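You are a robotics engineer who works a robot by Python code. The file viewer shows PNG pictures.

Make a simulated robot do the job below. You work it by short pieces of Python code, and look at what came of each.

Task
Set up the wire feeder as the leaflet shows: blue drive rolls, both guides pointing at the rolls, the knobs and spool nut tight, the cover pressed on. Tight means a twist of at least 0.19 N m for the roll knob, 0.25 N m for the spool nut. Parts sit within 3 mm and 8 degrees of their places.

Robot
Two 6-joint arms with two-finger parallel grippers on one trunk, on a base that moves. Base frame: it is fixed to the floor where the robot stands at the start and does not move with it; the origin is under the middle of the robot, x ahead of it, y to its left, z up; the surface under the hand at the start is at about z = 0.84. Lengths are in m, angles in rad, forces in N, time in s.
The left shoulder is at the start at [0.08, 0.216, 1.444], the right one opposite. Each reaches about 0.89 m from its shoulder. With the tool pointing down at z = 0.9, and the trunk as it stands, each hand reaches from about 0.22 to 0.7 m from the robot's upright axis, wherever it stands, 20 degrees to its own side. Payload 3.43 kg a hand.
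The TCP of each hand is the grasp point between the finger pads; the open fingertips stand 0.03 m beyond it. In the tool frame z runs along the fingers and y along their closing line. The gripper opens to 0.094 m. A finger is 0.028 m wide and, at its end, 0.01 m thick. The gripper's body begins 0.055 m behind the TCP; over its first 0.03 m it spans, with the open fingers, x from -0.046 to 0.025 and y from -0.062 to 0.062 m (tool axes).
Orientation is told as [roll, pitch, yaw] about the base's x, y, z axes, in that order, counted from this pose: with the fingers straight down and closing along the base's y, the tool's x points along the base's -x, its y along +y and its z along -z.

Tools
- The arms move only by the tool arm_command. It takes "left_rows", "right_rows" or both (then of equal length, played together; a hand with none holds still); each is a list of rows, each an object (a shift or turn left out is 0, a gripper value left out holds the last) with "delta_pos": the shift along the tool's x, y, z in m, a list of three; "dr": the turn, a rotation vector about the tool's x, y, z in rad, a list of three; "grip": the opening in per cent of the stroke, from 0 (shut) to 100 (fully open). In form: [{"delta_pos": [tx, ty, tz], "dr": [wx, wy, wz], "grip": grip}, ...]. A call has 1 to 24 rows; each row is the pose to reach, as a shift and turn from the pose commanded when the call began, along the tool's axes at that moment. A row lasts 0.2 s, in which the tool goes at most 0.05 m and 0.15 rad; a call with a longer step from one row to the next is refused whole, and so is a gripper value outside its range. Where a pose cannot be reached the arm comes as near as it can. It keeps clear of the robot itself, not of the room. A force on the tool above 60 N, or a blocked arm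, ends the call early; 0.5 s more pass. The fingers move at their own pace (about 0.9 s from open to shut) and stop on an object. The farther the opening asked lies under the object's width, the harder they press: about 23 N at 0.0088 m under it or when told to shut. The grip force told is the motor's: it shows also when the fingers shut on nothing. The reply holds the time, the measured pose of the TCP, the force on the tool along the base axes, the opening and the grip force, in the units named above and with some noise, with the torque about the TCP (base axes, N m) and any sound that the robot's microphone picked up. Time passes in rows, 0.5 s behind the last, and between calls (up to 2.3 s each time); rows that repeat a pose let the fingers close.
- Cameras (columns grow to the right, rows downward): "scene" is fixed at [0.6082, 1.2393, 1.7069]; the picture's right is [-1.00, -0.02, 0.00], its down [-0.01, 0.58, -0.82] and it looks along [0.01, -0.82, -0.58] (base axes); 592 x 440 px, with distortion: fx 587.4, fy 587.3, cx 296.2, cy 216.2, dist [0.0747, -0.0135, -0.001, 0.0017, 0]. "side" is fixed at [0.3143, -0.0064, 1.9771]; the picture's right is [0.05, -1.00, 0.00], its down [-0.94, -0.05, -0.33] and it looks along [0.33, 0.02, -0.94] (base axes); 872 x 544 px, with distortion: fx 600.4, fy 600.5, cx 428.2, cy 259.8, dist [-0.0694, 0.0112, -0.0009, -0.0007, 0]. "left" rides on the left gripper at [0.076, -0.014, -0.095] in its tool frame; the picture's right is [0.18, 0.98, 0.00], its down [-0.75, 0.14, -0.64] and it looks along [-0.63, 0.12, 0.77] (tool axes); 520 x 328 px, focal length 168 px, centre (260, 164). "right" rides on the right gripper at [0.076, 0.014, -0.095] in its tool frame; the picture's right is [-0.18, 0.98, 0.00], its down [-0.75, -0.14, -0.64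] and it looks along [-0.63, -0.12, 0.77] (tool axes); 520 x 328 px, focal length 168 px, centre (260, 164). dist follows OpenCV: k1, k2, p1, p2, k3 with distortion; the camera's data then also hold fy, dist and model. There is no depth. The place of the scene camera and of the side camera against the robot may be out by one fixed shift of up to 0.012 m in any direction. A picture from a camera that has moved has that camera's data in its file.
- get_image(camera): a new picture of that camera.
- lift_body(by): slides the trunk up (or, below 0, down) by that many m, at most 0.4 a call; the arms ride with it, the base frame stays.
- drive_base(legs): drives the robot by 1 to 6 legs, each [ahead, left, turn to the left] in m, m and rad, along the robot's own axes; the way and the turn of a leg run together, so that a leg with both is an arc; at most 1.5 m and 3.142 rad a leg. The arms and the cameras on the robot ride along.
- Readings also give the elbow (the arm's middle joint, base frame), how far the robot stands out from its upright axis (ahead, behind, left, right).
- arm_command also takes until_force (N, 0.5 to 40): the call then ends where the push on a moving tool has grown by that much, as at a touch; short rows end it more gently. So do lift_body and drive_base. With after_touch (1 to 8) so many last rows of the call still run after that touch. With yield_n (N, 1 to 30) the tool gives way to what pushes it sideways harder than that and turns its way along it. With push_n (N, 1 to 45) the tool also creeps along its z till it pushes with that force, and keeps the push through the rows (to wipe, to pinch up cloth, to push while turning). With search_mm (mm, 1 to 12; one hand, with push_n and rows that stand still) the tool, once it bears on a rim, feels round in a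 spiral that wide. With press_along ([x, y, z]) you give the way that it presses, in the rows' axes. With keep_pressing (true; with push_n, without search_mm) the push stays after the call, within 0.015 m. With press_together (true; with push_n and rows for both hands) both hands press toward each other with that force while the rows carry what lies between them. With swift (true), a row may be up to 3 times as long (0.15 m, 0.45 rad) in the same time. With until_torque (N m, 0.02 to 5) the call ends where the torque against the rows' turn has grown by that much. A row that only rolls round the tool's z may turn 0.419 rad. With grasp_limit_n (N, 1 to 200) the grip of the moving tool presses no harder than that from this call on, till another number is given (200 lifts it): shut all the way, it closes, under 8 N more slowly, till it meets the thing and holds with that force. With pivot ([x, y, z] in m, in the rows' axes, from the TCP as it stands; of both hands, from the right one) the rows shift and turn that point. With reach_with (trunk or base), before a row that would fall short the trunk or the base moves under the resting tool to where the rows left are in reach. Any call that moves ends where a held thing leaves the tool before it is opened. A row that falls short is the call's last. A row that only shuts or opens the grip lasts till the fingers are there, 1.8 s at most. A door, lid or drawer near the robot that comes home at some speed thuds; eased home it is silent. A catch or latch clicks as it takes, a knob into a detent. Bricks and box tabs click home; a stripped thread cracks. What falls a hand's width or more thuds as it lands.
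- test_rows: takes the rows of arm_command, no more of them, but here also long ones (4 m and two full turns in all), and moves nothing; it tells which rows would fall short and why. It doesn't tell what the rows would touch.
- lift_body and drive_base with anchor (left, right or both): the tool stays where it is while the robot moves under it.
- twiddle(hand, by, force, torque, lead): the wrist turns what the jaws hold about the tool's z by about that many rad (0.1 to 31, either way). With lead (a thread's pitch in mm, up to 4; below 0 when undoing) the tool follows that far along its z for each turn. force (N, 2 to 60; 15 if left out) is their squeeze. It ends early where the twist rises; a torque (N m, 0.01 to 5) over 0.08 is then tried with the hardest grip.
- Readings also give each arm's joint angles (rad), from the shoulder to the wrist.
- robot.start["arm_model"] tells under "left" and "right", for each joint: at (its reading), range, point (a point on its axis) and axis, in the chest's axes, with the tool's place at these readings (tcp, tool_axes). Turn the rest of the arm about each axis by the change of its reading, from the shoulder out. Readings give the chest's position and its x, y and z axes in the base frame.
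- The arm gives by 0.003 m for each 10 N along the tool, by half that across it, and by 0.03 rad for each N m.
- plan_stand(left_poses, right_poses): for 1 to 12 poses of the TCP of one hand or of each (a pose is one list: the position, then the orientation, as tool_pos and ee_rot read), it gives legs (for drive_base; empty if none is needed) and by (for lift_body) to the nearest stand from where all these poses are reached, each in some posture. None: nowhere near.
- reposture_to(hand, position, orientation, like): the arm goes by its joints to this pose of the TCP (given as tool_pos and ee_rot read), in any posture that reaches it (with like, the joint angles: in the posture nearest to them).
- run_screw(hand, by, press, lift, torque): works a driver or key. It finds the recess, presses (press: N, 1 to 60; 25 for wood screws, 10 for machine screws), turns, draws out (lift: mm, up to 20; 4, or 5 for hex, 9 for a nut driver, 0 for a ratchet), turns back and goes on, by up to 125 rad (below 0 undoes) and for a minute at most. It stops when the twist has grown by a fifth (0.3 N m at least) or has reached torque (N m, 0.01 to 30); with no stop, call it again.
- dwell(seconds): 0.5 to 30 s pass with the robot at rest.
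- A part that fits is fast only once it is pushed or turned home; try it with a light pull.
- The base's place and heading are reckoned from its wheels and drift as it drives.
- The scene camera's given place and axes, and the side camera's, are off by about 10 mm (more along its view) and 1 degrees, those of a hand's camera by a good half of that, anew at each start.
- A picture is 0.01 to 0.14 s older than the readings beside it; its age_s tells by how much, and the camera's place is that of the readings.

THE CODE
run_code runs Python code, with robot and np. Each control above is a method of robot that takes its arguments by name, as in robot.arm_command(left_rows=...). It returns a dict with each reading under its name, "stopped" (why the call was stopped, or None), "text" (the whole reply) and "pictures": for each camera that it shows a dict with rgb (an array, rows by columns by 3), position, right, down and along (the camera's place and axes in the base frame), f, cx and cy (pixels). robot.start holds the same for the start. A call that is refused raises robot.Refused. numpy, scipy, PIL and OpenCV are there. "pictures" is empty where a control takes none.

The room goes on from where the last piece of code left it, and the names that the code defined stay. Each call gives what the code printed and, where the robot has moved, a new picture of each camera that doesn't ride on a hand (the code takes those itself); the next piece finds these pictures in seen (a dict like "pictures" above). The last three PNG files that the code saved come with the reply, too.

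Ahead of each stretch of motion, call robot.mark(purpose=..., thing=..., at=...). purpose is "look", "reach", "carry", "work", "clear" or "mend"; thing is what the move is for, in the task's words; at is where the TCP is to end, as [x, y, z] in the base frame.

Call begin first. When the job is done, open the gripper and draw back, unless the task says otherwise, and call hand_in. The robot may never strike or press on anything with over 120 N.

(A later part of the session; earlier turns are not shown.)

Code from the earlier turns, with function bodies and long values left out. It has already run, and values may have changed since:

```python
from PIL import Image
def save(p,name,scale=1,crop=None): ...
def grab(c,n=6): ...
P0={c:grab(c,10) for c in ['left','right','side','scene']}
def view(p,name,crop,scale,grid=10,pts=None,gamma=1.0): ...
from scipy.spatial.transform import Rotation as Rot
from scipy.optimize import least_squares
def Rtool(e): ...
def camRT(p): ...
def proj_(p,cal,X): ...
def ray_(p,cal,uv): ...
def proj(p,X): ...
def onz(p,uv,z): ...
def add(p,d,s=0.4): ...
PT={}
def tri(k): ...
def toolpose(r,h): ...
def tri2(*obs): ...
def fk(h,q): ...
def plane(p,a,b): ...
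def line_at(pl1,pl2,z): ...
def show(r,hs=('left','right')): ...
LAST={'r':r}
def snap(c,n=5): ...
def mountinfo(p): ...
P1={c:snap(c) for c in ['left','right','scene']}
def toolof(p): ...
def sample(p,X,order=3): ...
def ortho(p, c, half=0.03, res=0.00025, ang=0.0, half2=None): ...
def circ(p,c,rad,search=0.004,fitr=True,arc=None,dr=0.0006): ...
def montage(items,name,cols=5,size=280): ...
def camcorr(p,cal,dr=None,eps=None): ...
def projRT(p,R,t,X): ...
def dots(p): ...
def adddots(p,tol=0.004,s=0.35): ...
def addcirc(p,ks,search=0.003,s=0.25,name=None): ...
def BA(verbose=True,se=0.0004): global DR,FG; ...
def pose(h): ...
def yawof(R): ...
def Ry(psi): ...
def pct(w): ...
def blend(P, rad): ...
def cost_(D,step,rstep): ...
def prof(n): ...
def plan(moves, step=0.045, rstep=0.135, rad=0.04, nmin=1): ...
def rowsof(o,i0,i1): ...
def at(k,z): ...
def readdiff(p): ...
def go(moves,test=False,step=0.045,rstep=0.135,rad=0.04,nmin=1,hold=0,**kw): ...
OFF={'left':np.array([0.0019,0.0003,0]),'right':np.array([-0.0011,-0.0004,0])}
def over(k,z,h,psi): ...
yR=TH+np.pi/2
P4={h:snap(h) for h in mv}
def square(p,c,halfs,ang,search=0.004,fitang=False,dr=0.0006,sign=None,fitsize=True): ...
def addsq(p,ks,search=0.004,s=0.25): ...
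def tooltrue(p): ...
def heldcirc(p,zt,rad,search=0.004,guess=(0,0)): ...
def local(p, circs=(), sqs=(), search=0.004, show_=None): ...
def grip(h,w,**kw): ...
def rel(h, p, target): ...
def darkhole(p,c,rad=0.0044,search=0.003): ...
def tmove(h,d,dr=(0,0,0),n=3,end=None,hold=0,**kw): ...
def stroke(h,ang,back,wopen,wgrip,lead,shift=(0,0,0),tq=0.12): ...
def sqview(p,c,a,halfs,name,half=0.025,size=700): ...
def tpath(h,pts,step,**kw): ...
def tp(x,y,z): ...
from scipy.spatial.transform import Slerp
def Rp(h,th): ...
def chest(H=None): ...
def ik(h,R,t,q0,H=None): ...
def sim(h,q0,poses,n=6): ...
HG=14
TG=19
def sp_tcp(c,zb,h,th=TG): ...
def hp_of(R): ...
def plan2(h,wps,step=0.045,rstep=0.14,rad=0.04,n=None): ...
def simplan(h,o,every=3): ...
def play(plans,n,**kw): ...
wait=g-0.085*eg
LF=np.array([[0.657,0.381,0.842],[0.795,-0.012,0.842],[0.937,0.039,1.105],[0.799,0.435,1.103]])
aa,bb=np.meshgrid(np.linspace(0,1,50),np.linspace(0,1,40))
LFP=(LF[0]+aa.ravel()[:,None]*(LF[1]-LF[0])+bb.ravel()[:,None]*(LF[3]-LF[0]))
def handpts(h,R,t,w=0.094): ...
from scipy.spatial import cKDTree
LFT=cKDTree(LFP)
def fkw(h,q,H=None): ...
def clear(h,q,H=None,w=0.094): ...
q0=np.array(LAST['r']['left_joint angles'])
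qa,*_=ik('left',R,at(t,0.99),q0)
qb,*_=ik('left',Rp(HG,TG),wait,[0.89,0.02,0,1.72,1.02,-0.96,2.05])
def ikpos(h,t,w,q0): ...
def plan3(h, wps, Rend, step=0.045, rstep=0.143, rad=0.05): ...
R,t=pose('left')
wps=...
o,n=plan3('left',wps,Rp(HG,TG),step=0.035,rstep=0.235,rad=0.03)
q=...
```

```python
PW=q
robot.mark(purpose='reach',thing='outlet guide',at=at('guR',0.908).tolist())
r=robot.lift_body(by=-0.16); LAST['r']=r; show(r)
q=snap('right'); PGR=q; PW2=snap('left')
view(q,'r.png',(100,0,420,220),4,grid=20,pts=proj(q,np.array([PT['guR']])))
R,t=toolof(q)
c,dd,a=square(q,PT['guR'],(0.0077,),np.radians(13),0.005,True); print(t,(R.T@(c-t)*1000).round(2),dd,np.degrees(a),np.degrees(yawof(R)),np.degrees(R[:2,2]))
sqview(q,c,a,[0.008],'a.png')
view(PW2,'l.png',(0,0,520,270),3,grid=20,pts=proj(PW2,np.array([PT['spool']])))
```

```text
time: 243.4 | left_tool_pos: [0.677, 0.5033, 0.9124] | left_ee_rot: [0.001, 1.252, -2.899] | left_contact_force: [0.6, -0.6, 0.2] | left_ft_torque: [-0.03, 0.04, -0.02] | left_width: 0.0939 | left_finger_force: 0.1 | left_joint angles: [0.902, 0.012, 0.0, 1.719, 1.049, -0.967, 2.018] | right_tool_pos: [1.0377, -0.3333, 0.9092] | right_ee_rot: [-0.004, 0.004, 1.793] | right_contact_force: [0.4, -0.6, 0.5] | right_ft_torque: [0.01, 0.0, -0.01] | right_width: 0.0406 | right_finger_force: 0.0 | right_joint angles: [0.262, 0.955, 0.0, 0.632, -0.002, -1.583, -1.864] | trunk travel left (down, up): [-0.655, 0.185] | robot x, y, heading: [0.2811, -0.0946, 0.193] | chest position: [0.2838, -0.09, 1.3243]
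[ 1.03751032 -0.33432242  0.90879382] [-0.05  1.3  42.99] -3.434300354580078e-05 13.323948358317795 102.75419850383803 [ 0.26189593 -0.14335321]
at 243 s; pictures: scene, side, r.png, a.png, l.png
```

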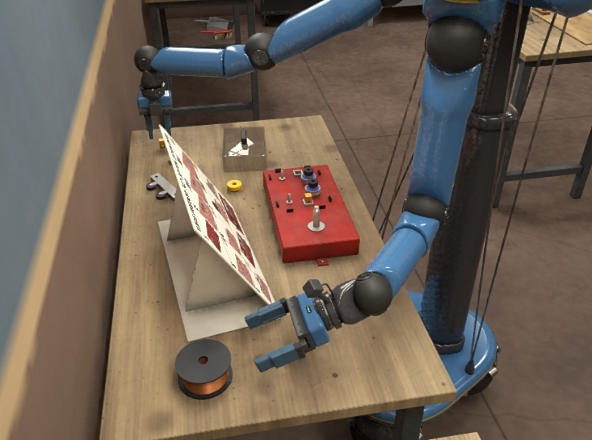

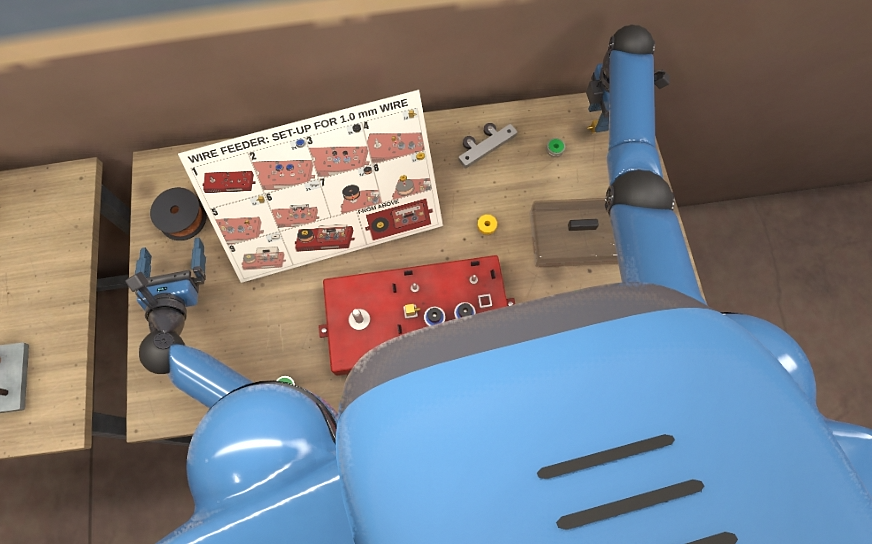

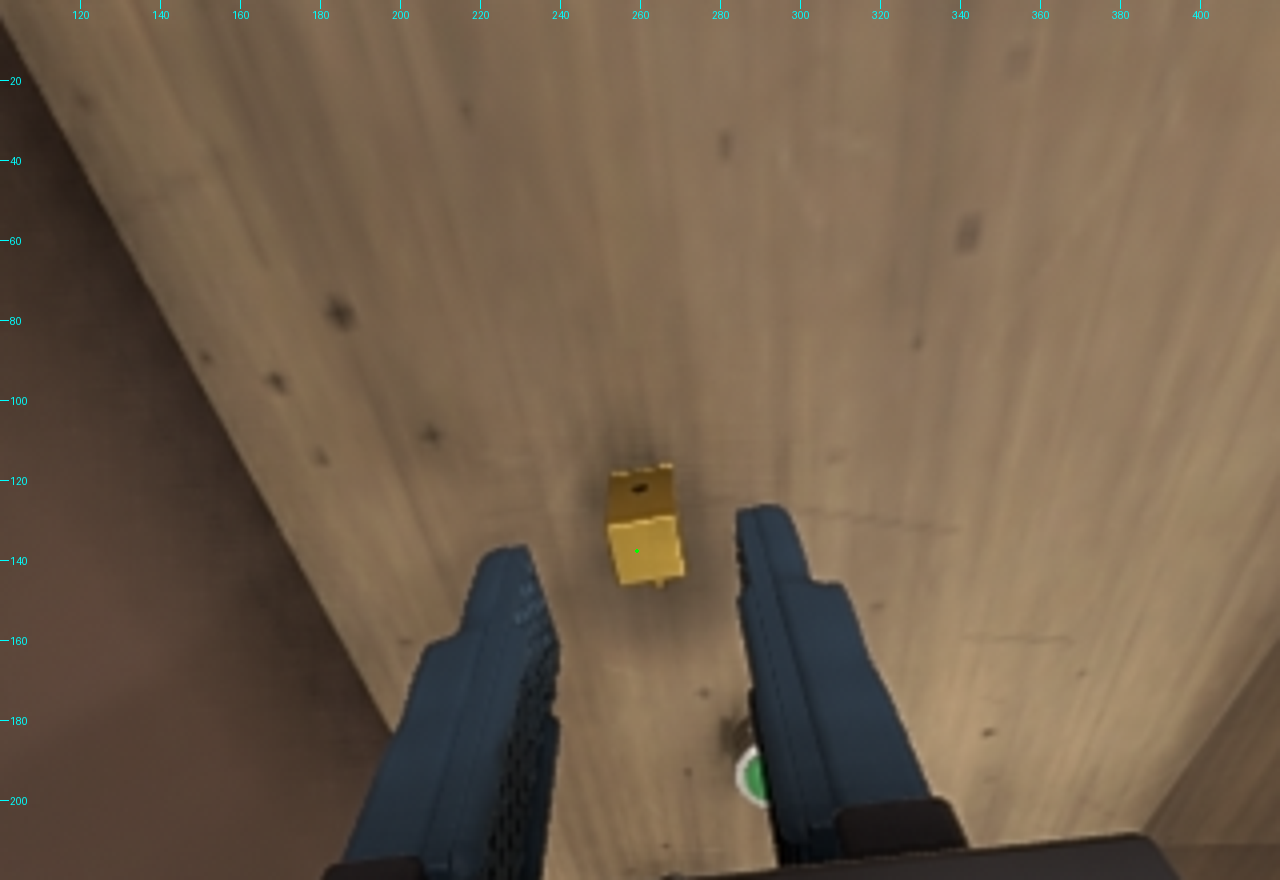

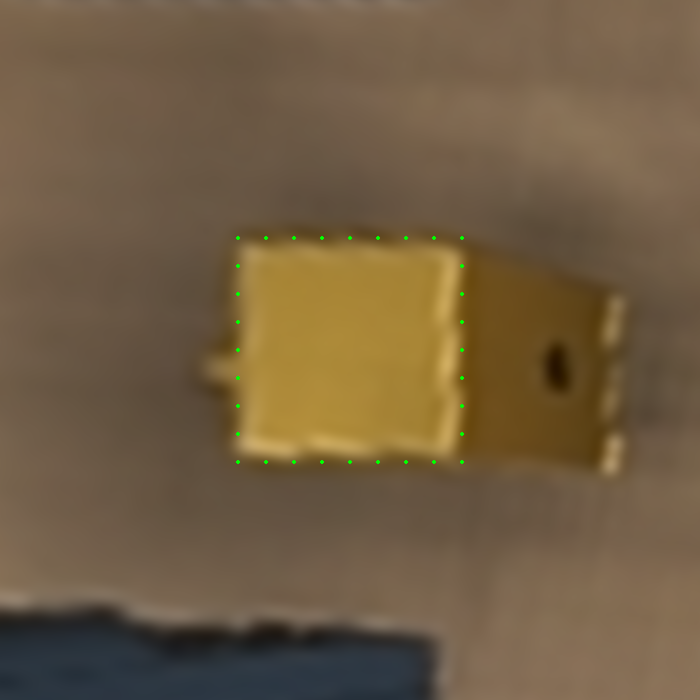

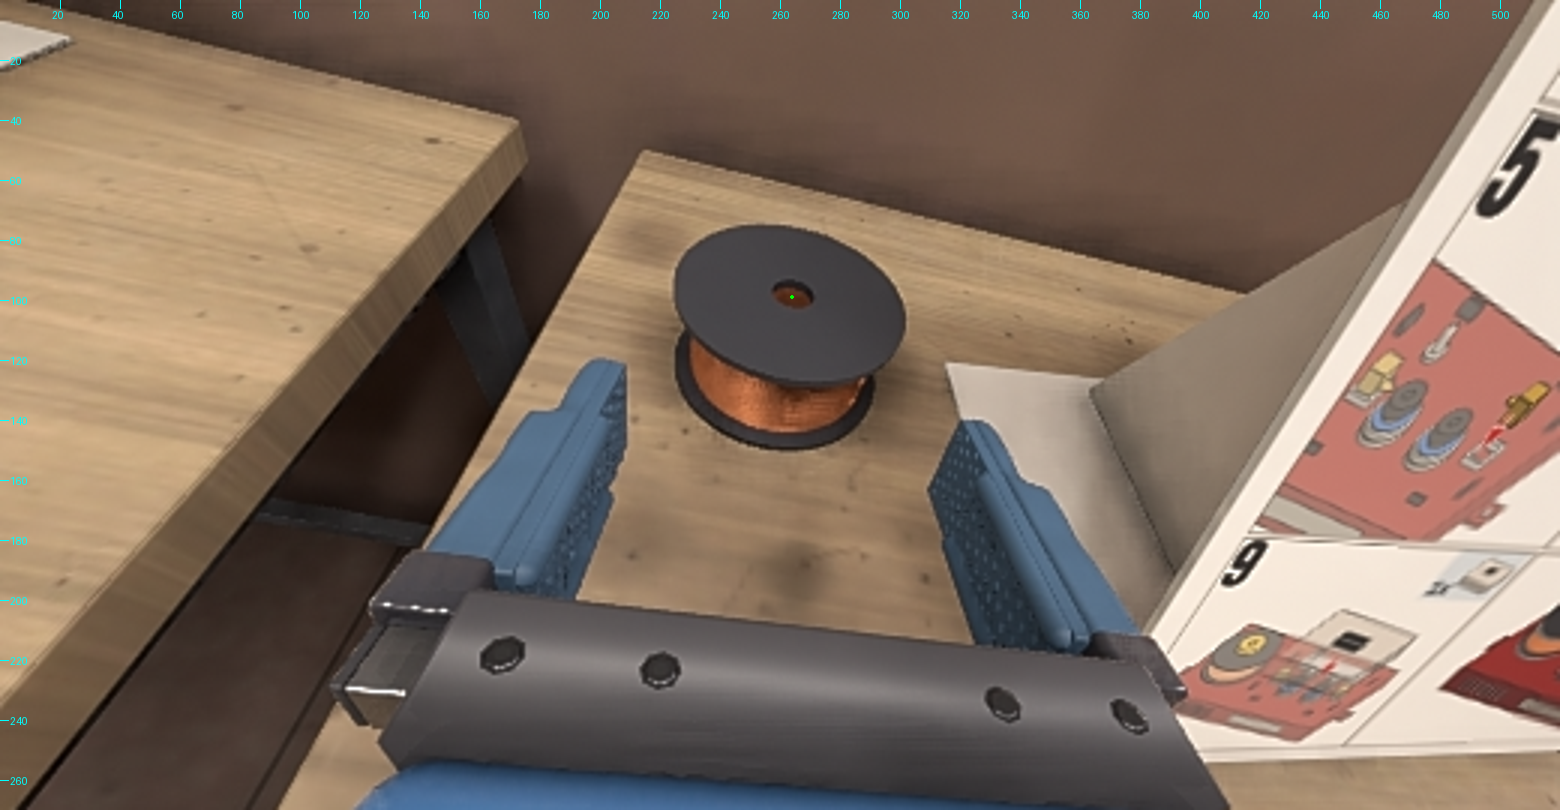

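```python
d=[0.0,0.0016,0.0295]
tr_=robot.test_rows(right_rows=[dict(delta_pos=d,dr=[0,0,-0.009])])['text']; print(tr_)
if 'every row' in tr_:
    robot.mark(purpose='reach',thing='outlet guide',at=at('guR',0.879).tolist())
    r=tmove('right',d,dr=[0,0,-0.009],n=3,hold=1,end=0)
    q=snap('right'); R,t=toolof(q); PGR2=q
    c,dd,a=square(q,at(t,0.8658),(0.0077,),yawof(R),0.003,False,fitsize=False); print(t,(R.T@(c-t)*1000).round(2),np.degrees(yawof(R)))
    a=sqview(q,c,yawof(R),[0.008],None,0.02,600); b=sqview(q,at(c,0.8379),yawof(R),[0.008],None,0.02,600)
    im=Image.new('RGB',(1200,600)); im.paste(a,(0,0)); im.paste(b,(600,0)); im.save('a.png')
    if 0.014<r['right_width']<0.0165 and not r['stopped']:
        robot.mark(purpose='carry',thing='outlet guide',at=at('guR',0.995).tolist())
        r=robot.lift_body(by=0.115); LAST['r']=r; show(r)
```

```text
every row is in reach
time: 245.3 | right_tool_pos: [1.0348, -0.3339, 0.879] | right_ee_rot: [-0.001, 0.003, 1.8] | right_contact_force: [-0.9, 0.6, -0.5] | right_mean force: [0.28, -0.11, -0.2] | right_ft_torque: [-0.01, 0.02, -0.03] | right_width: 0.0153 | right_finger_force: 23.1 | right_joint angles: [0.262, 0.97, 0.0, 0.508, -0.002, -1.475, -1.873] | right joints allow a turn about the tool's z of: [4.887, -1.047] | trunk travel left (down, up): [-0.655, 0.185] | robot x, y, heading: [0.2811, -0.0946, 0.193] | chest position: [0.2843, -0.0899, 1.3242]
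[ 1.03740381 -0.33622849  0.88023071] [-0.27 -0.   14.43] 103.17377683753385
time: 247.3 | left_tool_pos: [0.6781, 0.5033, 1.0264] | left_ee_rot: [-0.001, 1.25, -2.901] | left_contact_force: [1.3, 0.3, -0.2] | left_ft_torque: [0.02, 0.0, 0.01] | left_width: 0.0939 | left_finger_force: 0.1 | left_joint angles: [0.901, 0.014, 0.0, 1.723, 1.045, -0.969, 2.025] | right_tool_pos: [1.0346, -0.3339, 0.9943] | right_ee_rot: [-0.001, 0.003, 1.8] | right_contact_force: [-0.4, 0.8, -1.1] | right_ft_torque: [-0.01, -0.01, 0.0] | right_width: 0.0153 | right_finger_force: 22.9 | right_joint angles: [0.262, 0.963, 0.0, 0.529, -0.002, -1.489, -1.873] | trunk travel left (down, up): [-0.77, 0.07] | robot x, y, heading: [0.2811, -0.0946, 0.193] | chest position: [0.2841, -0.0919, 1.4376]
at 247 s; pictures: scene, side, a.png
```

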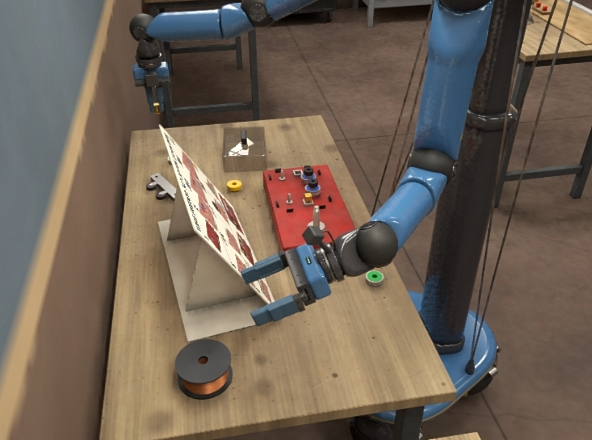

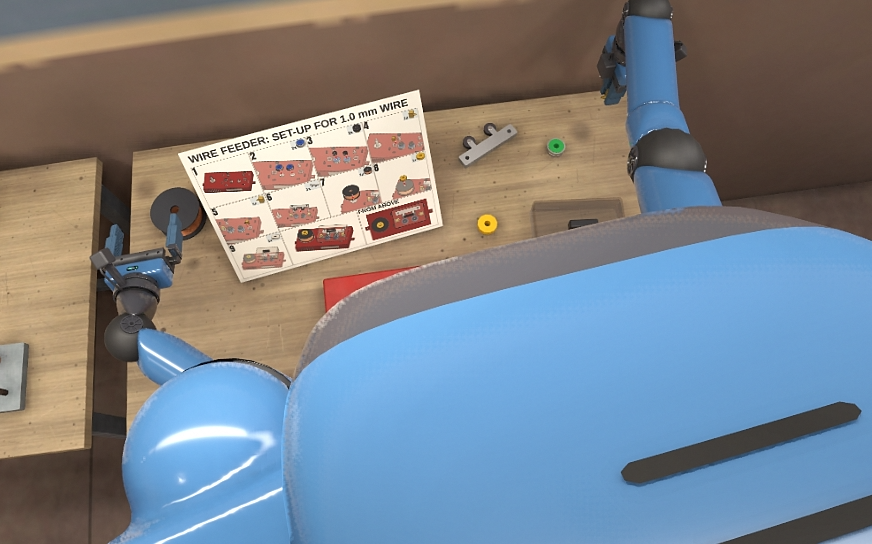

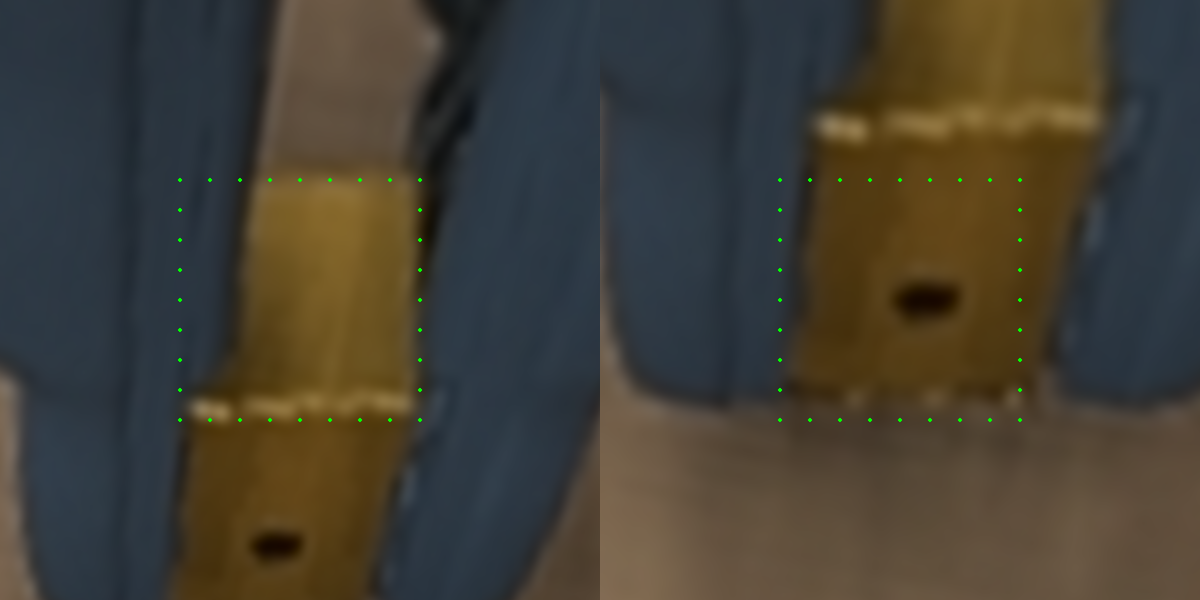

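```python
OFF['right']=np.array([-0.0009,-0.00045,0]); E=np.array([0.0015,-0.0003,0])
mv={'right':dict(wp=[(np.array([0.80,-0.19,0.972]),yR),(over('sR',0.972,'right',yR)-E,yR),(over('sR',0.948,'right',yR)-E,yR)],rad=0.025)}
tr_=go(mv,test=True)['text']
if 'every row' in tr_:
    robot.mark(purpose='carry',thing='outlet guide',at=at('sR',0.948).tolist())
    r=go(mv)
    p=snap('right')
    view(p,'r.png',(100,0,420,220),4,grid=20,pts=proj(p,np.array([PT[k] for k in PT if k[0]!='t'])))
    local(p,['pRF','pRT','nut'],[],0.004)
    R,t=tooltrue(p); foot=t+R@np.array([-0.0009,-0.00045,0.042]); print('foot',foot,'tool frame',R.T@(PT['sR']-foot)*1000)
    a=sqview(p,PT['sR'],yawof(R),[0.0119,0.0087],None,0.02,600); b=sqview(p,foot,yawof(R),[0.008],None,0.02,600)
    im=Image.new('RGB',(1200,600)); im.paste(a,(0,0)); im.paste(b,(600,0)); im.save('a.png')
```

```text
13 rows: every row is in reach
time: 250.3 | right_tool_pos: [0.623, -0.0984, 0.9477] | right_ee_rot: [-0.002, 0.003, 1.764] | right_contact_force: [0.6, 0.1, -1.2] | right_ft_torque: [0.03, -0.02, 0.0] | right_width: 0.0153 | right_finger_force: 23.2 | right_joint angles: [-0.525, -0.157, 0.0, 2.094, -0.003, -1.937, -1.051] | right joints allow a turn about the tool's z of: [4.014, -1.92] | trunk travel left (down, up): [-0.77, 0.07] | robot x, y, heading: [0.2812, -0.0946, 0.193] | chest position: [0.284, -0.0921, 1.4377]
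right rows 13 true [ 0.6234 -0.0993  0.9475] err mm [-0.1 -2.8 -0.5] yaw 101.1 tilt [ 0.16 -0.16]
eps [ 0.8 -0.3  0.3] res px {'pRF': [0.0, 0.1], 'pRT': [-0.0, 0.1], 'nut': [-0.0, -0.1]} read-cam [-0.4  0.9  0.2]
foot [ 0.62462093 -0.09876097  0.90574976] tool frame [-2.77367497 -1.22813574  9.84840458]
at 250 s; pictures: scene, side, r.png, a.png
```

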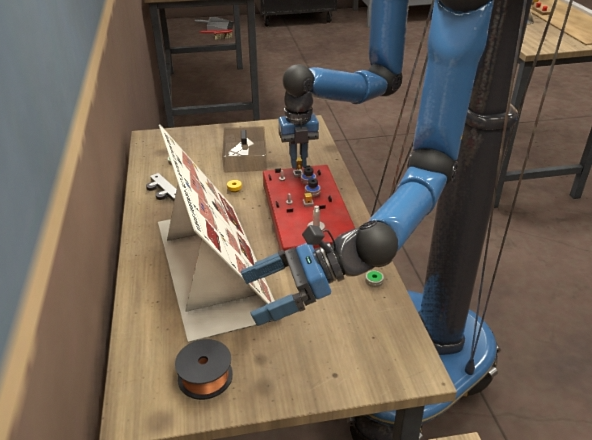

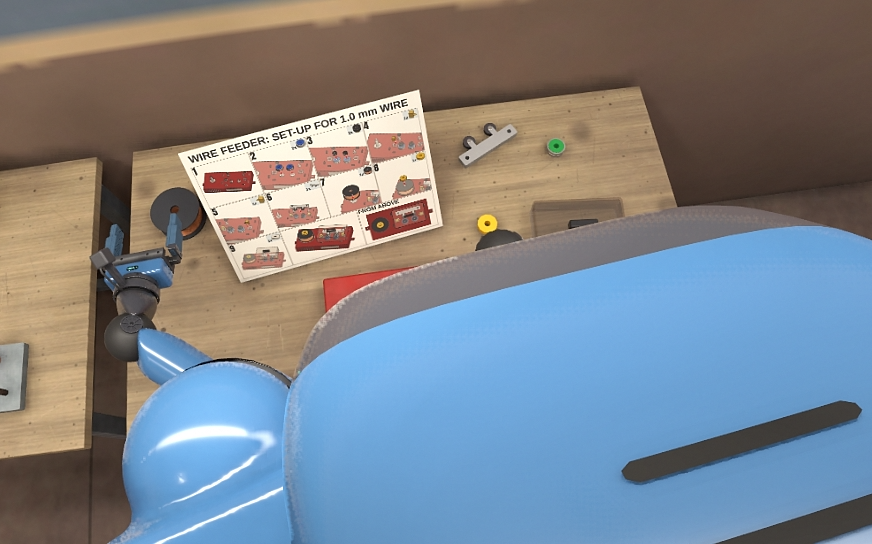

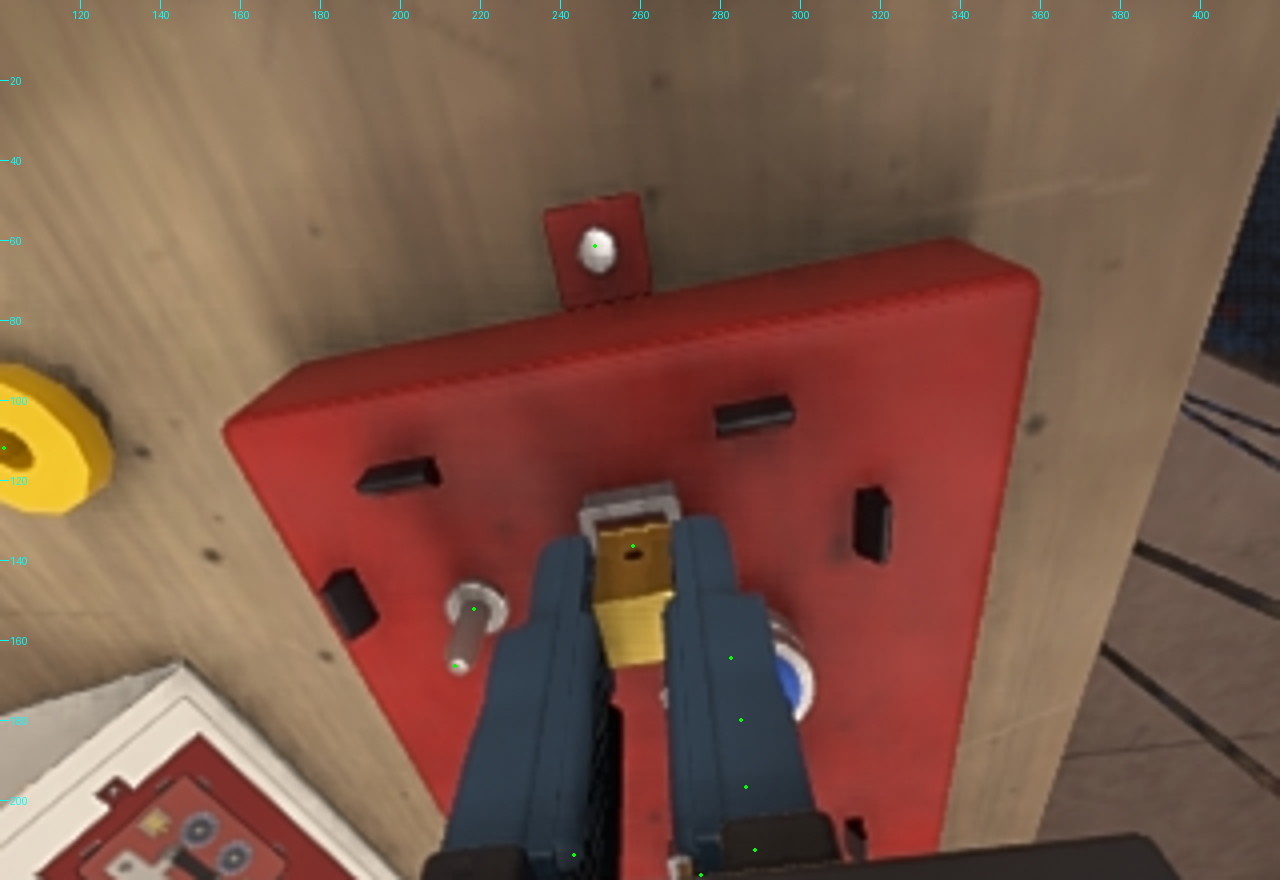

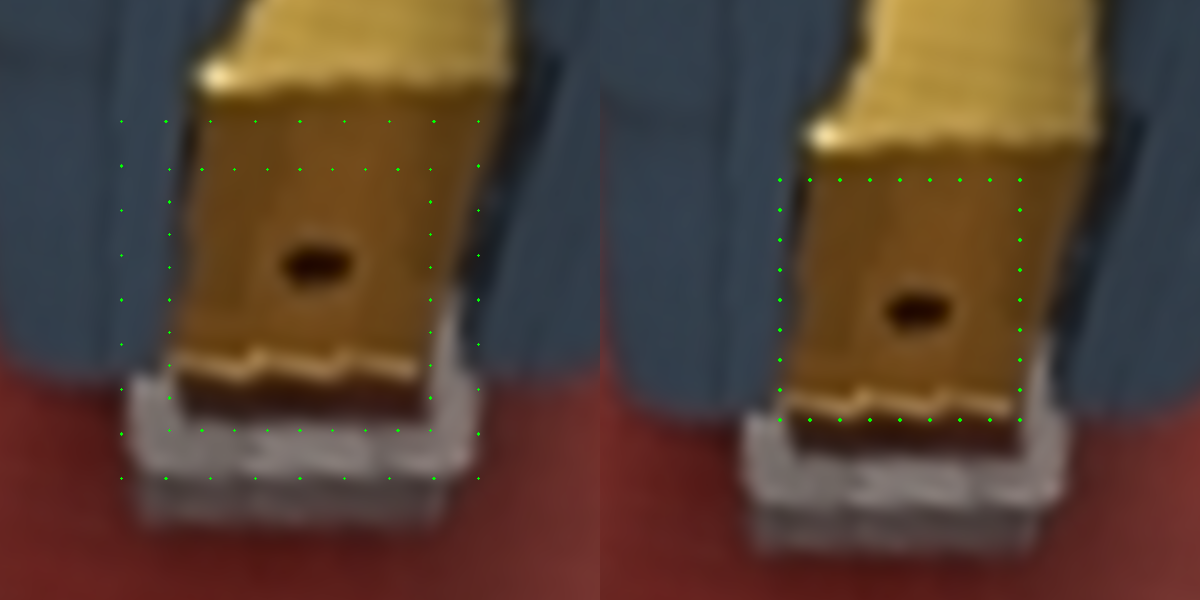

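```python
robot.mark(purpose='carry',thing='outlet guide',at=at('sR',0.930).tolist())
r=tpath('right',[(-0.0027,-0.0012,0.003),(-0.0027,-0.0012,0.022)],0.004,until_force=7)
p=snap('right'); local(p,['pRT','nut'],[],0.004)
R,t=tooltrue(p); foot=t+R@np.array([-0.0009,-0.00045,0.042]); print('foot',foot,'tool frame',R.T@(PT['sR']-foot)*1000)
if foot[2]<0.891:
    robot.mark(purpose='work',thing='outlet guide',at=at('sR',0.929).tolist())
    r=robot.arm_command(right_rows=[dict(delta_pos=[0,0,0])]*4,push_n=15); LAST['r']=r; show(r,('right',))
    p=snap('right'); local(p,['pRT','nut'],[],0.004); print(tooltrue(p)[1])
view(p,'r.png',(200,100,330,210),8,gamma=0.8)
bc=(PT['barL']+PT['barR'])/2; bd=PT['barR']-PT['barL']; ba=np.arctan2(bd[1],bd[0])+np.pi/2; print(bc,np.degrees(ba),np.linalg.norm(bd),np.linalg.norm(PT['pRF']-PT['pLF']))
ims=[Image.fromarray(ortho(x,bc,0.05,0.0002,ang=ba,half2=0.075).astype(np.uint8)) for x in (P0['side'],P1['right'],P4['left'],P4['right'])]
im=Image.new('RGB',(1500,1000))
for i,x in enumerate(ims): im.paste(x,((i%2)*750,(i//2)*500))
im.save('a.png')
```

```text
time: 252.3 | right_tool_pos: [0.6237, -0.0943, 0.9287] | right_ee_rot: [0.0, 0.003, 1.764] | right_contact_force: [0.6, -0.7, 1.1] | right_ft_torque: [-0.04, 0.03, -0.01] | right_width: 0.0153 | right_finger_force: 23.3 | right_joint angles: [-0.532, -0.157, 0.0, 2.037, -0.003, -1.88, -1.042] | right joints allow a turn about the tool's z of: [4.014, -1.92] | trunk travel left (down, up): [-0.769, 0.071] | robot x, y, heading: [0.2811, -0.0946, 0.193] | chest position: [0.2848, -0.0912, 1.4372] | stopped in row 7 (right hand): the force on the tool changed by as much as was asked; the commanded pose now lies on the row's line, as far along as the tool got
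eps [-0.5  1.2 -0.6] res px {'pRT': [-0.2, 0.1], 'nut': [0.2, -0.2]} read-cam [-2.4  2.2 -1.6]
foot [ 0.6259579  -0.09450985  0.88773432] tool frame [ 1.20630436  0.87779782 -8.15601661]
time: 253.3 | right_tool_pos: [0.6236, -0.0942, 0.9287] | right_ee_rot: [-0.004, 0.007, 1.763] | right_contact_force: [-0.3, -5.1, 14.4] | right_mean force: [-0.57, -4.43, 11.64] | right_ft_torque: [-0.16, 0.04, -0.01] | right_width: 0.0153 | right_finger_force: 22.9 | right_joint angles: [-0.536, -0.155, 0.0, 2.033, -0.007, -1.88, -1.04] | right joints allow a turn about the tool's z of: [4.014, -1.92] | trunk travel left (down, up): [-0.769, 0.071] | robot x, y, heading: [0.2811, -0.0947, 0.193] | chest position: [0.2831, -0.0912, 1.4362]
eps [ 1.2  1.5 -0.5] res px {'pRT': [-0.2, 0.2], 'nut': [0.3, -0.3]} read-cam [-0.8  2.5 -1.3]
[ 0.62563813 -0.09522229  0.92956314]
[ 0.98335674 -0.1016733   0.85188357] 37.94453973075046 0.11160371252366741 0.1121244369898766
at 253 s; pictures: scene, side, r.png, a.png
```

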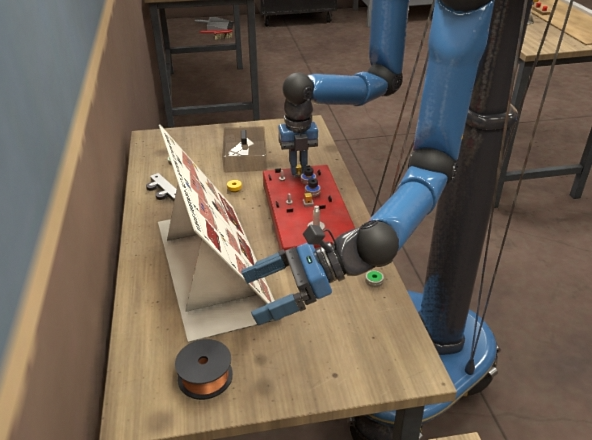

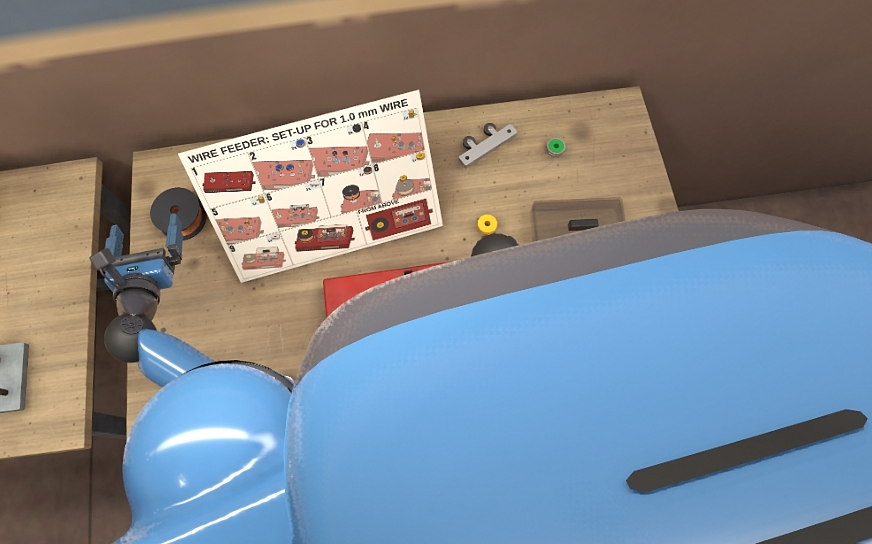

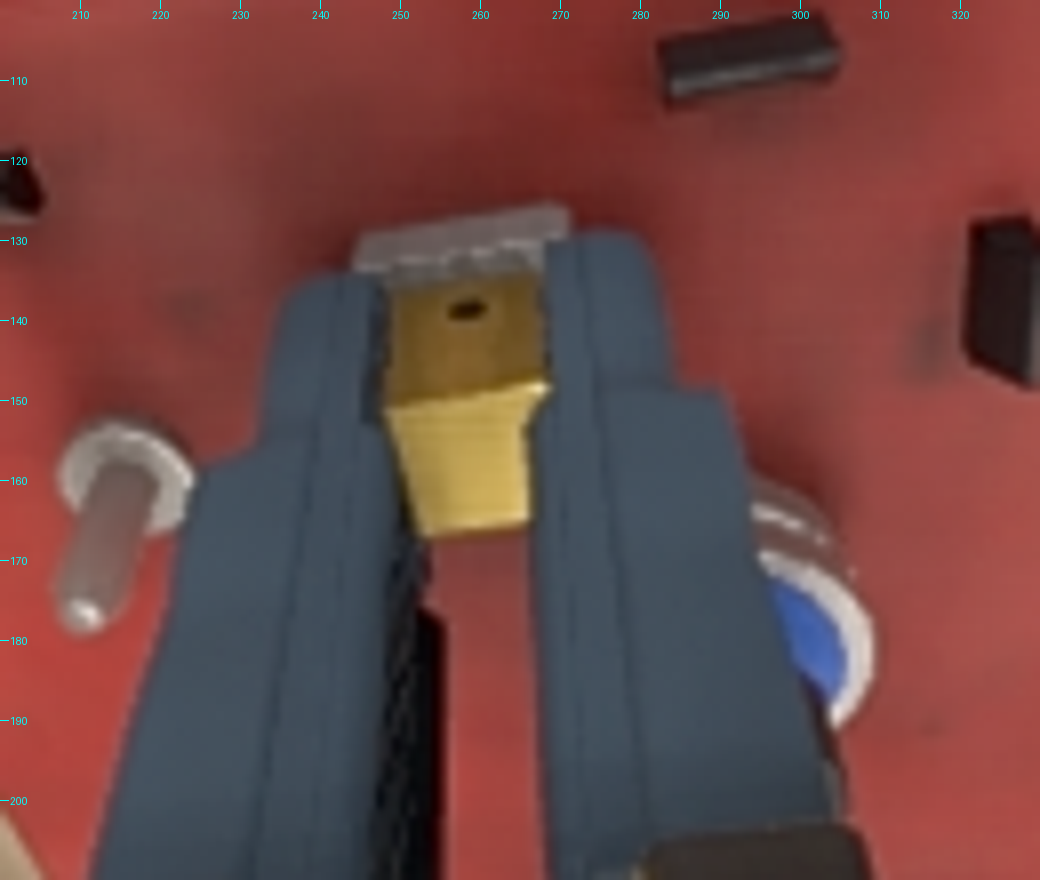

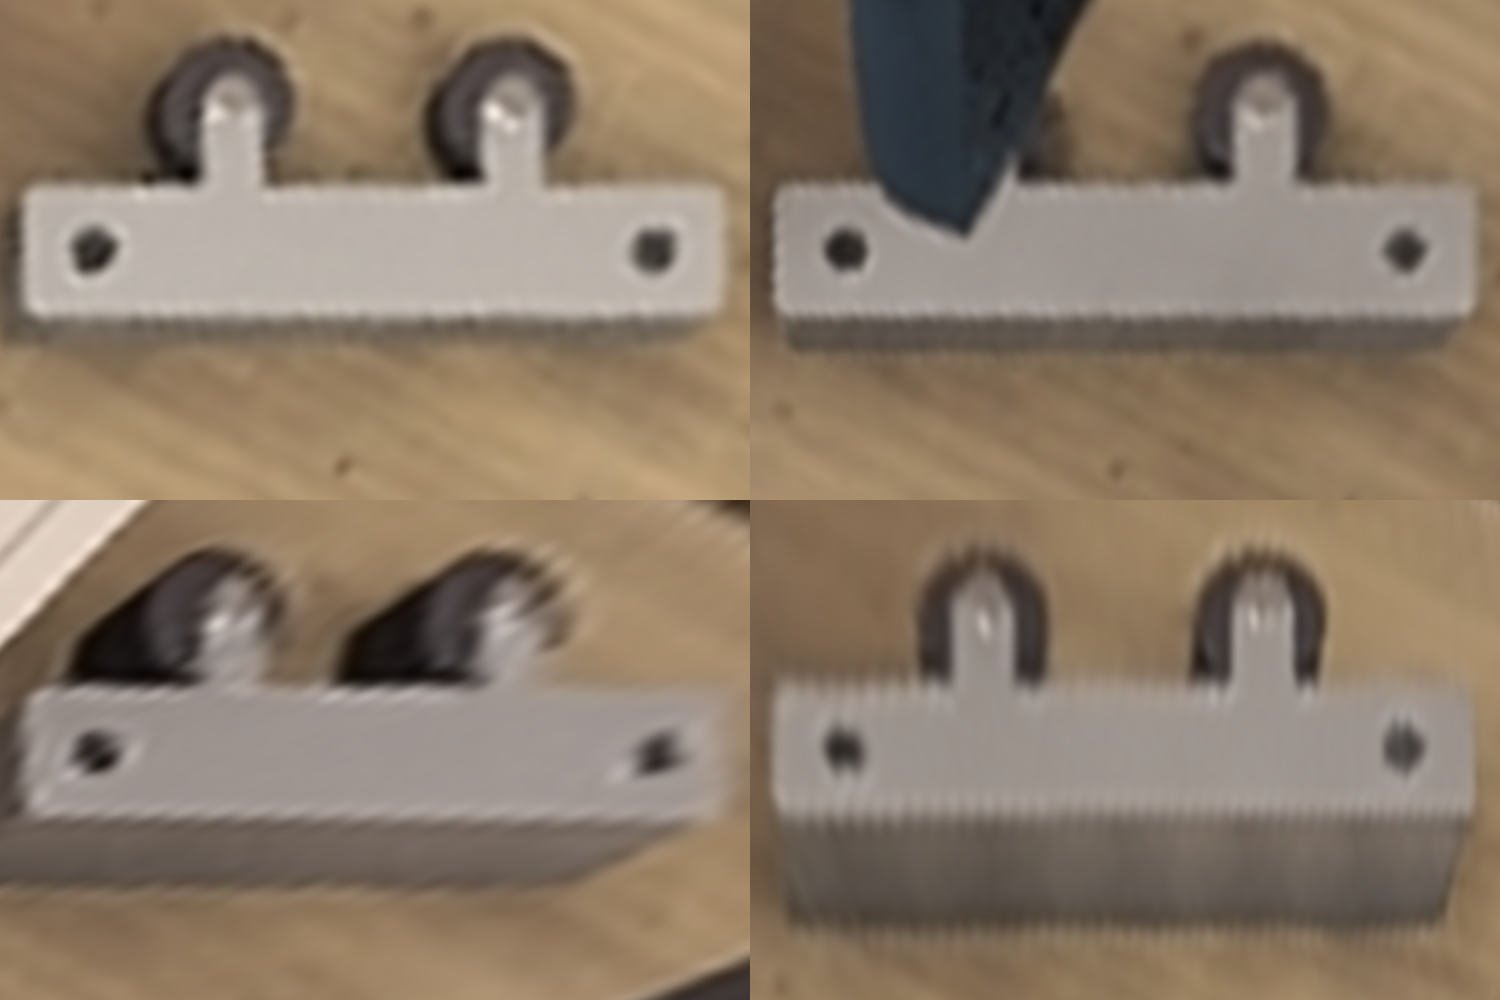

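```python
robot.mark(purpose='clear',thing='outlet guide',at=at('sR',0.972).tolist())
r=grip('right',0.032)
_,tr=pose('right'); yb=ba+np.pi/2; PT['bar']=bc
mv={'right':dict(wp=[(at(tr,0.972),None),(np.array([0.80,-0.135,0.972]),yR+0.2),(at('bar',0.985),yb)],rad=0.025)}
tr_=go(mv,test=True)['text']
if 'every row' in tr_:
    robot.mark(purpose='reach',thing='pressure bar',at=at('bar',0.903).tolist())
    r=go(mv); PB0=snap('right')
    r=robot.lift_body(by=-0.082); LAST['r']=r; show(r)
    q=snap('right'); PB1=q
    view(q,'r.png',(100,0,420,220),4,grid=20,pts=proj(q,np.array([PT['barL'],PT['barR']])))
    R,t=toolof(q)
    hs=[circ(q,PT[k],0.0043,0.004) for k in('barL','barR')]
    for c,rr,s in hs: print((R.T@(c-t)*1000).round(2),rr)
    Image.fromarray(ortho(q,at(t,0.8519),0.05,0.000125,ang=yawof(R)-np.pi/2,half2=0.08).astype(np.uint8)).save('a.png')
```

```text
time: 254.9 | right_tool_pos: [0.6252, -0.0939, 0.9291] | right_ee_rot: [-0.002, 0.005, 1.763] | right_contact_force: [1.1, -0.6, -0.6] | right_mean force: [-0.11, 0.01, 0.5] | right_ft_torque: [0.0, 0.01, 0.04] | right_width: 0.0321 | right_finger_force: 0.0 | right_joint angles: [-0.532, -0.157, 0.0, 2.035, -0.007, -1.88, -1.042] | right joints allow a turn about the tool's z of: [4.014, -1.92] | trunk travel left (down, up): [-0.768, 0.072] | robot x, y, heading: [0.2812, -0.0946, 0.193] | chest position: [0.2837, -0.0899, 1.4376]
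11 rows: every row is in reach
time: 257.5 | right_tool_pos: [0.982, -0.0998, 0.9776] | right_ee_rot: [-0.001, -0.006, 2.229] | right_contact_force: [-0.3, 0.1, 0.6] | right_ft_torque: [0.05, 0.03, 0.01] | right_width: 0.0321 | right_finger_force: 0.0 | right_joint angles: [-0.122, 0.822, 0.0, 0.759, 0.007, -1.583, -1.92] | right joints allow a turn about the tool's z of: [4.887, -1.047] | trunk travel left (down, up): [-0.768, 0.072] | robot x, y, heading: [0.2811, -0.0946, 0.193] | chest position: [0.284, -0.0898, 1.4376]
right rows 11 true [ 0.9834 -0.1017  0.9788] err mm [ 0.  -0.  -6.2] yaw 127.8 tilt [-0.21  0.3 ]
time: 259.0 | left_tool_pos: [0.6781, 0.5028, 0.9457] | left_ee_rot: [-0.001, 1.253, -2.903] | left_contact_force: [0.4, -0.2, 0.6] | left_ft_torque: [0.01, -0.02, 0.0] | left_width: 0.0939 | left_finger_force: 0.0 | left_joint angles: [0.902, 0.014, 0.0, 1.726, 1.044, -0.972, 2.026] | right_tool_pos: [0.9826, -0.1004, 0.8971] | right_ee_rot: [-0.003, -0.005, 2.229] | right_contact_force: [-0.2, 1.0, 0.2] | right_ft_torque: [0.0, -0.03, 0.01] | right_width: 0.0321 | right_finger_force: 0.1 | right_joint angles: [-0.122, 0.82, 0.0, 0.764, 0.005, -1.583, -1.918] | trunk travel left (down, up): [-0.686, 0.154] | robot x, y, heading: [0.2812, -0.0946, 0.193] | chest position: [0.2853, -0.0907, 1.3541]
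[-55.41   2.13  45.41] 0.004149894412717268
[55.95  1.72 44.86] 0.004369695695859399
at 259 s; pictures: scene, side, r.png, a.png
```

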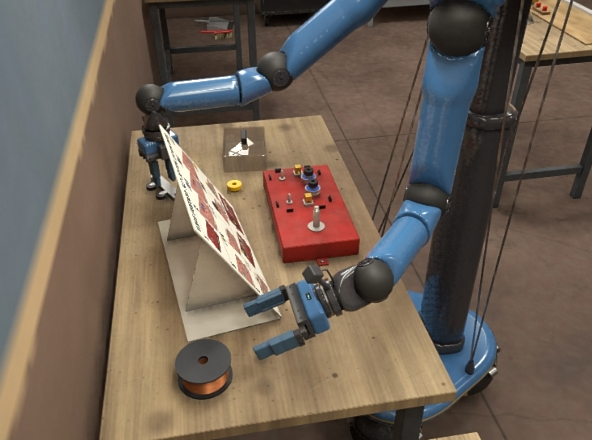

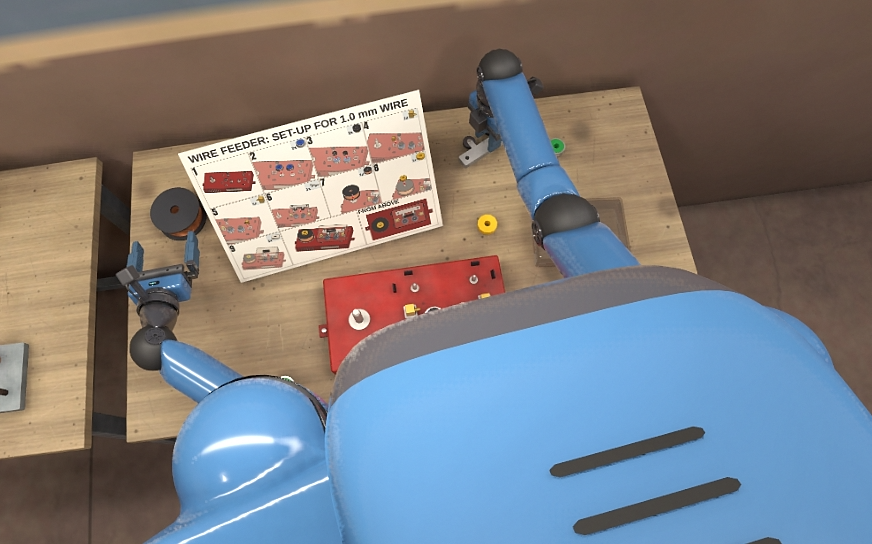

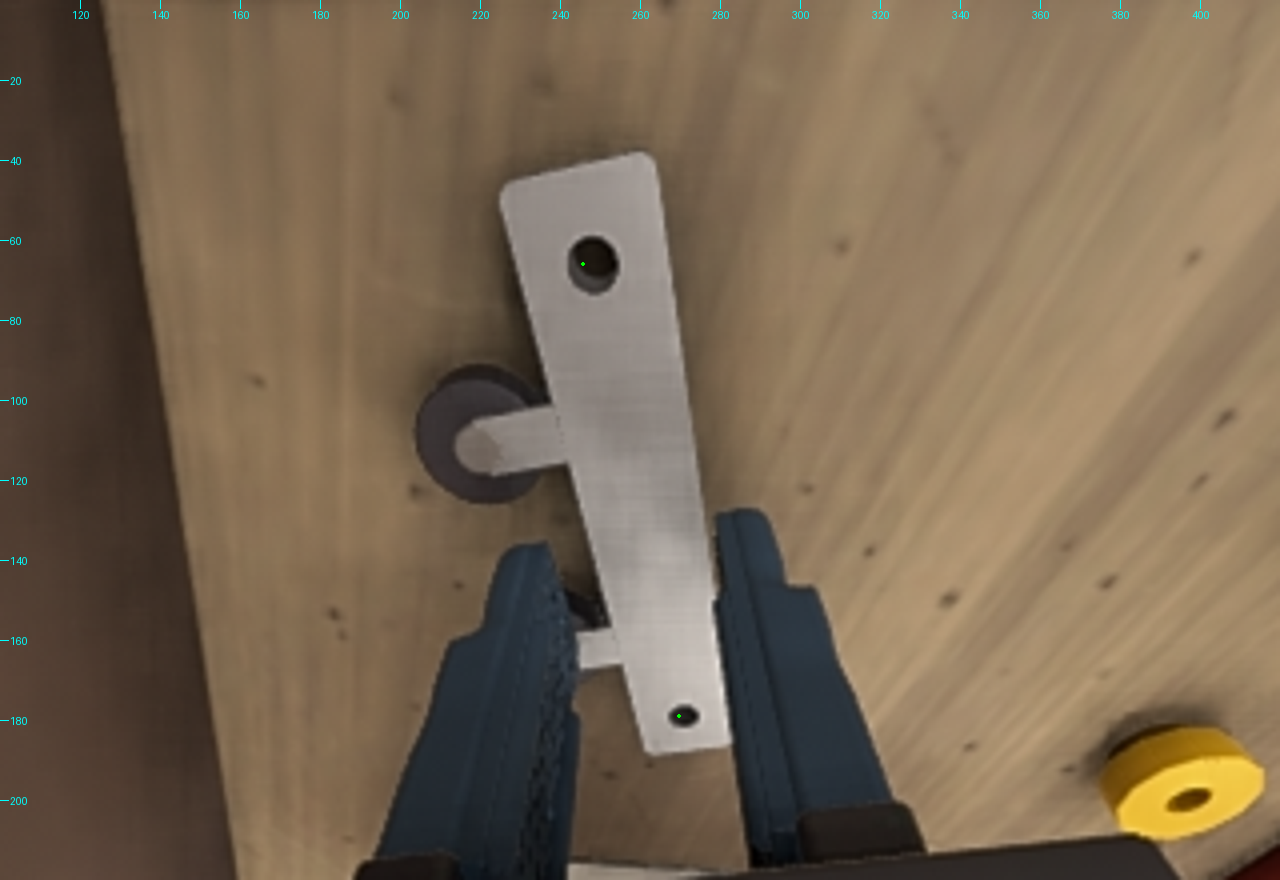

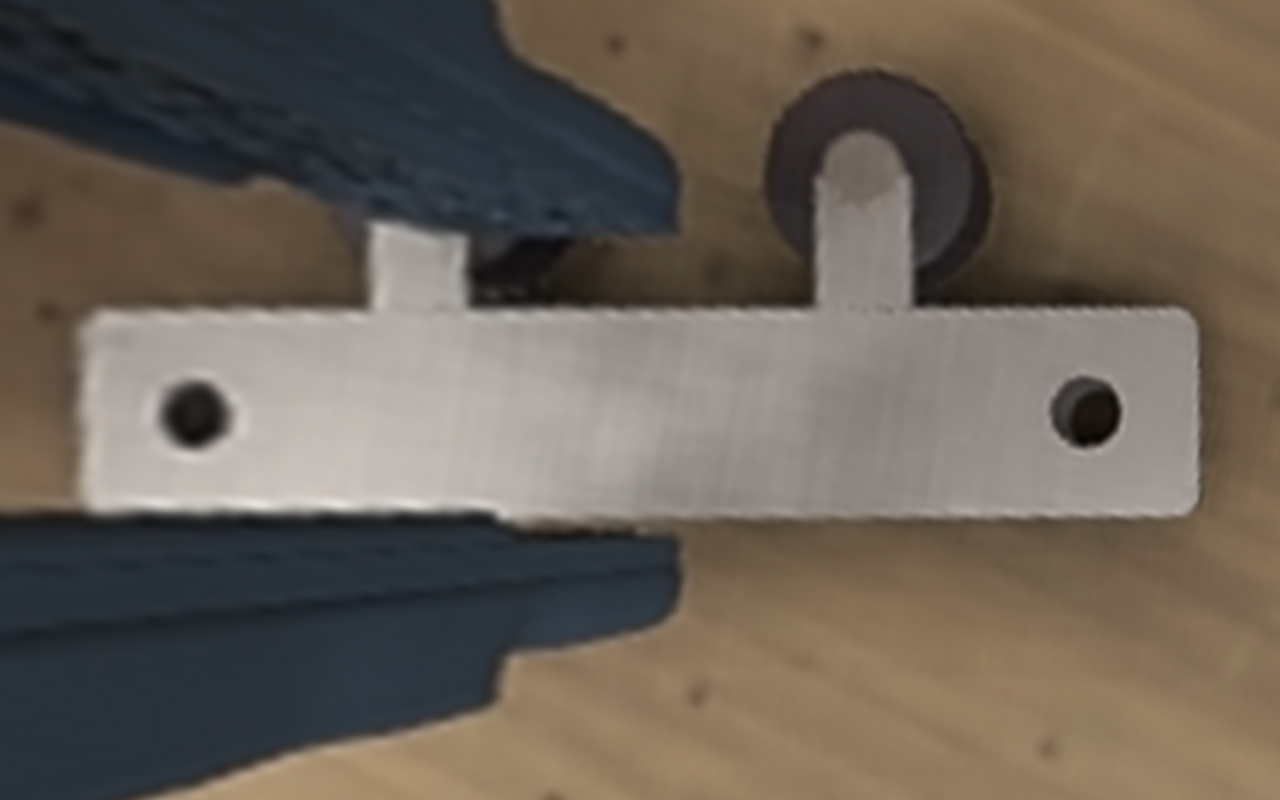

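```python
robot.mark(purpose='reach',thing='pressure bar',at=at('bar',0.871).tolist())
rows=[dict(delta_pos=[-0.0001,0.0021,z],dr=[0,0,-0.0036]) for z in (0.005,0.010,0.015,0.020,0.026)]
tr_=robot.test_rows(right_rows=rows)['text']; print(tr_)
r=robot.arm_command(right_rows=rows,until_force=5); LAST['r']=r; show(r,('right',))
if not r['stopped']:
    r=grip('right',0)
q=snap('right'); PB2=q; R,t=toolof(q); print(t,np.degrees(R[:2,2]))
hs=[circ(q,PT[k],0.0043,0.004) for k in('barL','barR')]
for c,rr,s in hs: print((R.T@(c-t)*1000).round(2),rr)
view(q,'r.png',(100,0,420,220),4,grid=20,pts=proj(q,np.array([x[0] for x in hs])))
```

```text
every row is in reach
time: 260.6 | right_tool_pos: [0.9804, -0.1011, 0.8706] | right_ee_rot: [-0.004, -0.004, 2.237] | right_contact_force: [0.0, 0.5, 0.3] | right_ft_torque: [0.02, 0.0, -0.01] | right_width: 0.0321 | right_finger_force: 0.0 | right_joint angles: [-0.12, 0.833, 0.0, 0.656, 0.007, -1.487, -1.929] | right joints allow a turn about the tool's z of: [4.887, -1.047] | trunk travel left (down, up): [-0.686, 0.154] | robot x, y, heading: [0.2811, -0.0946, 0.193] | chest position: [0.2854, -0.0906, 1.3541]
time: 261.3 | right_tool_pos: [0.9807, -0.1006, 0.8696] | right_ee_rot: [-0.002, -0.004, 2.237] | right_contact_force: [0.9, 0.4, 0.6] | right_mean force: [-0.1, -0.09, -0.4] | right_ft_torque: [0.06, 0.09, -0.04] | right_width: 0.0258 | right_finger_force: 22.9 | right_joint angles: [-0.12, 0.834, 0.0, 0.656, 0.005, -1.489, -1.929] | right joints allow a turn about the tool's z of: [4.887, -1.047] | trunk travel left (down, up): [-0.686, 0.154] | robot x, y, heading: [0.2811, -0.0946, 0.193] | chest position: [0.2854, -0.0907, 1.3541]
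[ 0.98216354 -0.10263947  0.87163708] [-0.15862211  0.28145398]
[-56.79  -0.35  20.08] 0.00412726049158314
[55.5  -0.11 19.43] 0.004427184148024109
at 261 s; pictures: scene, side, r.png
```

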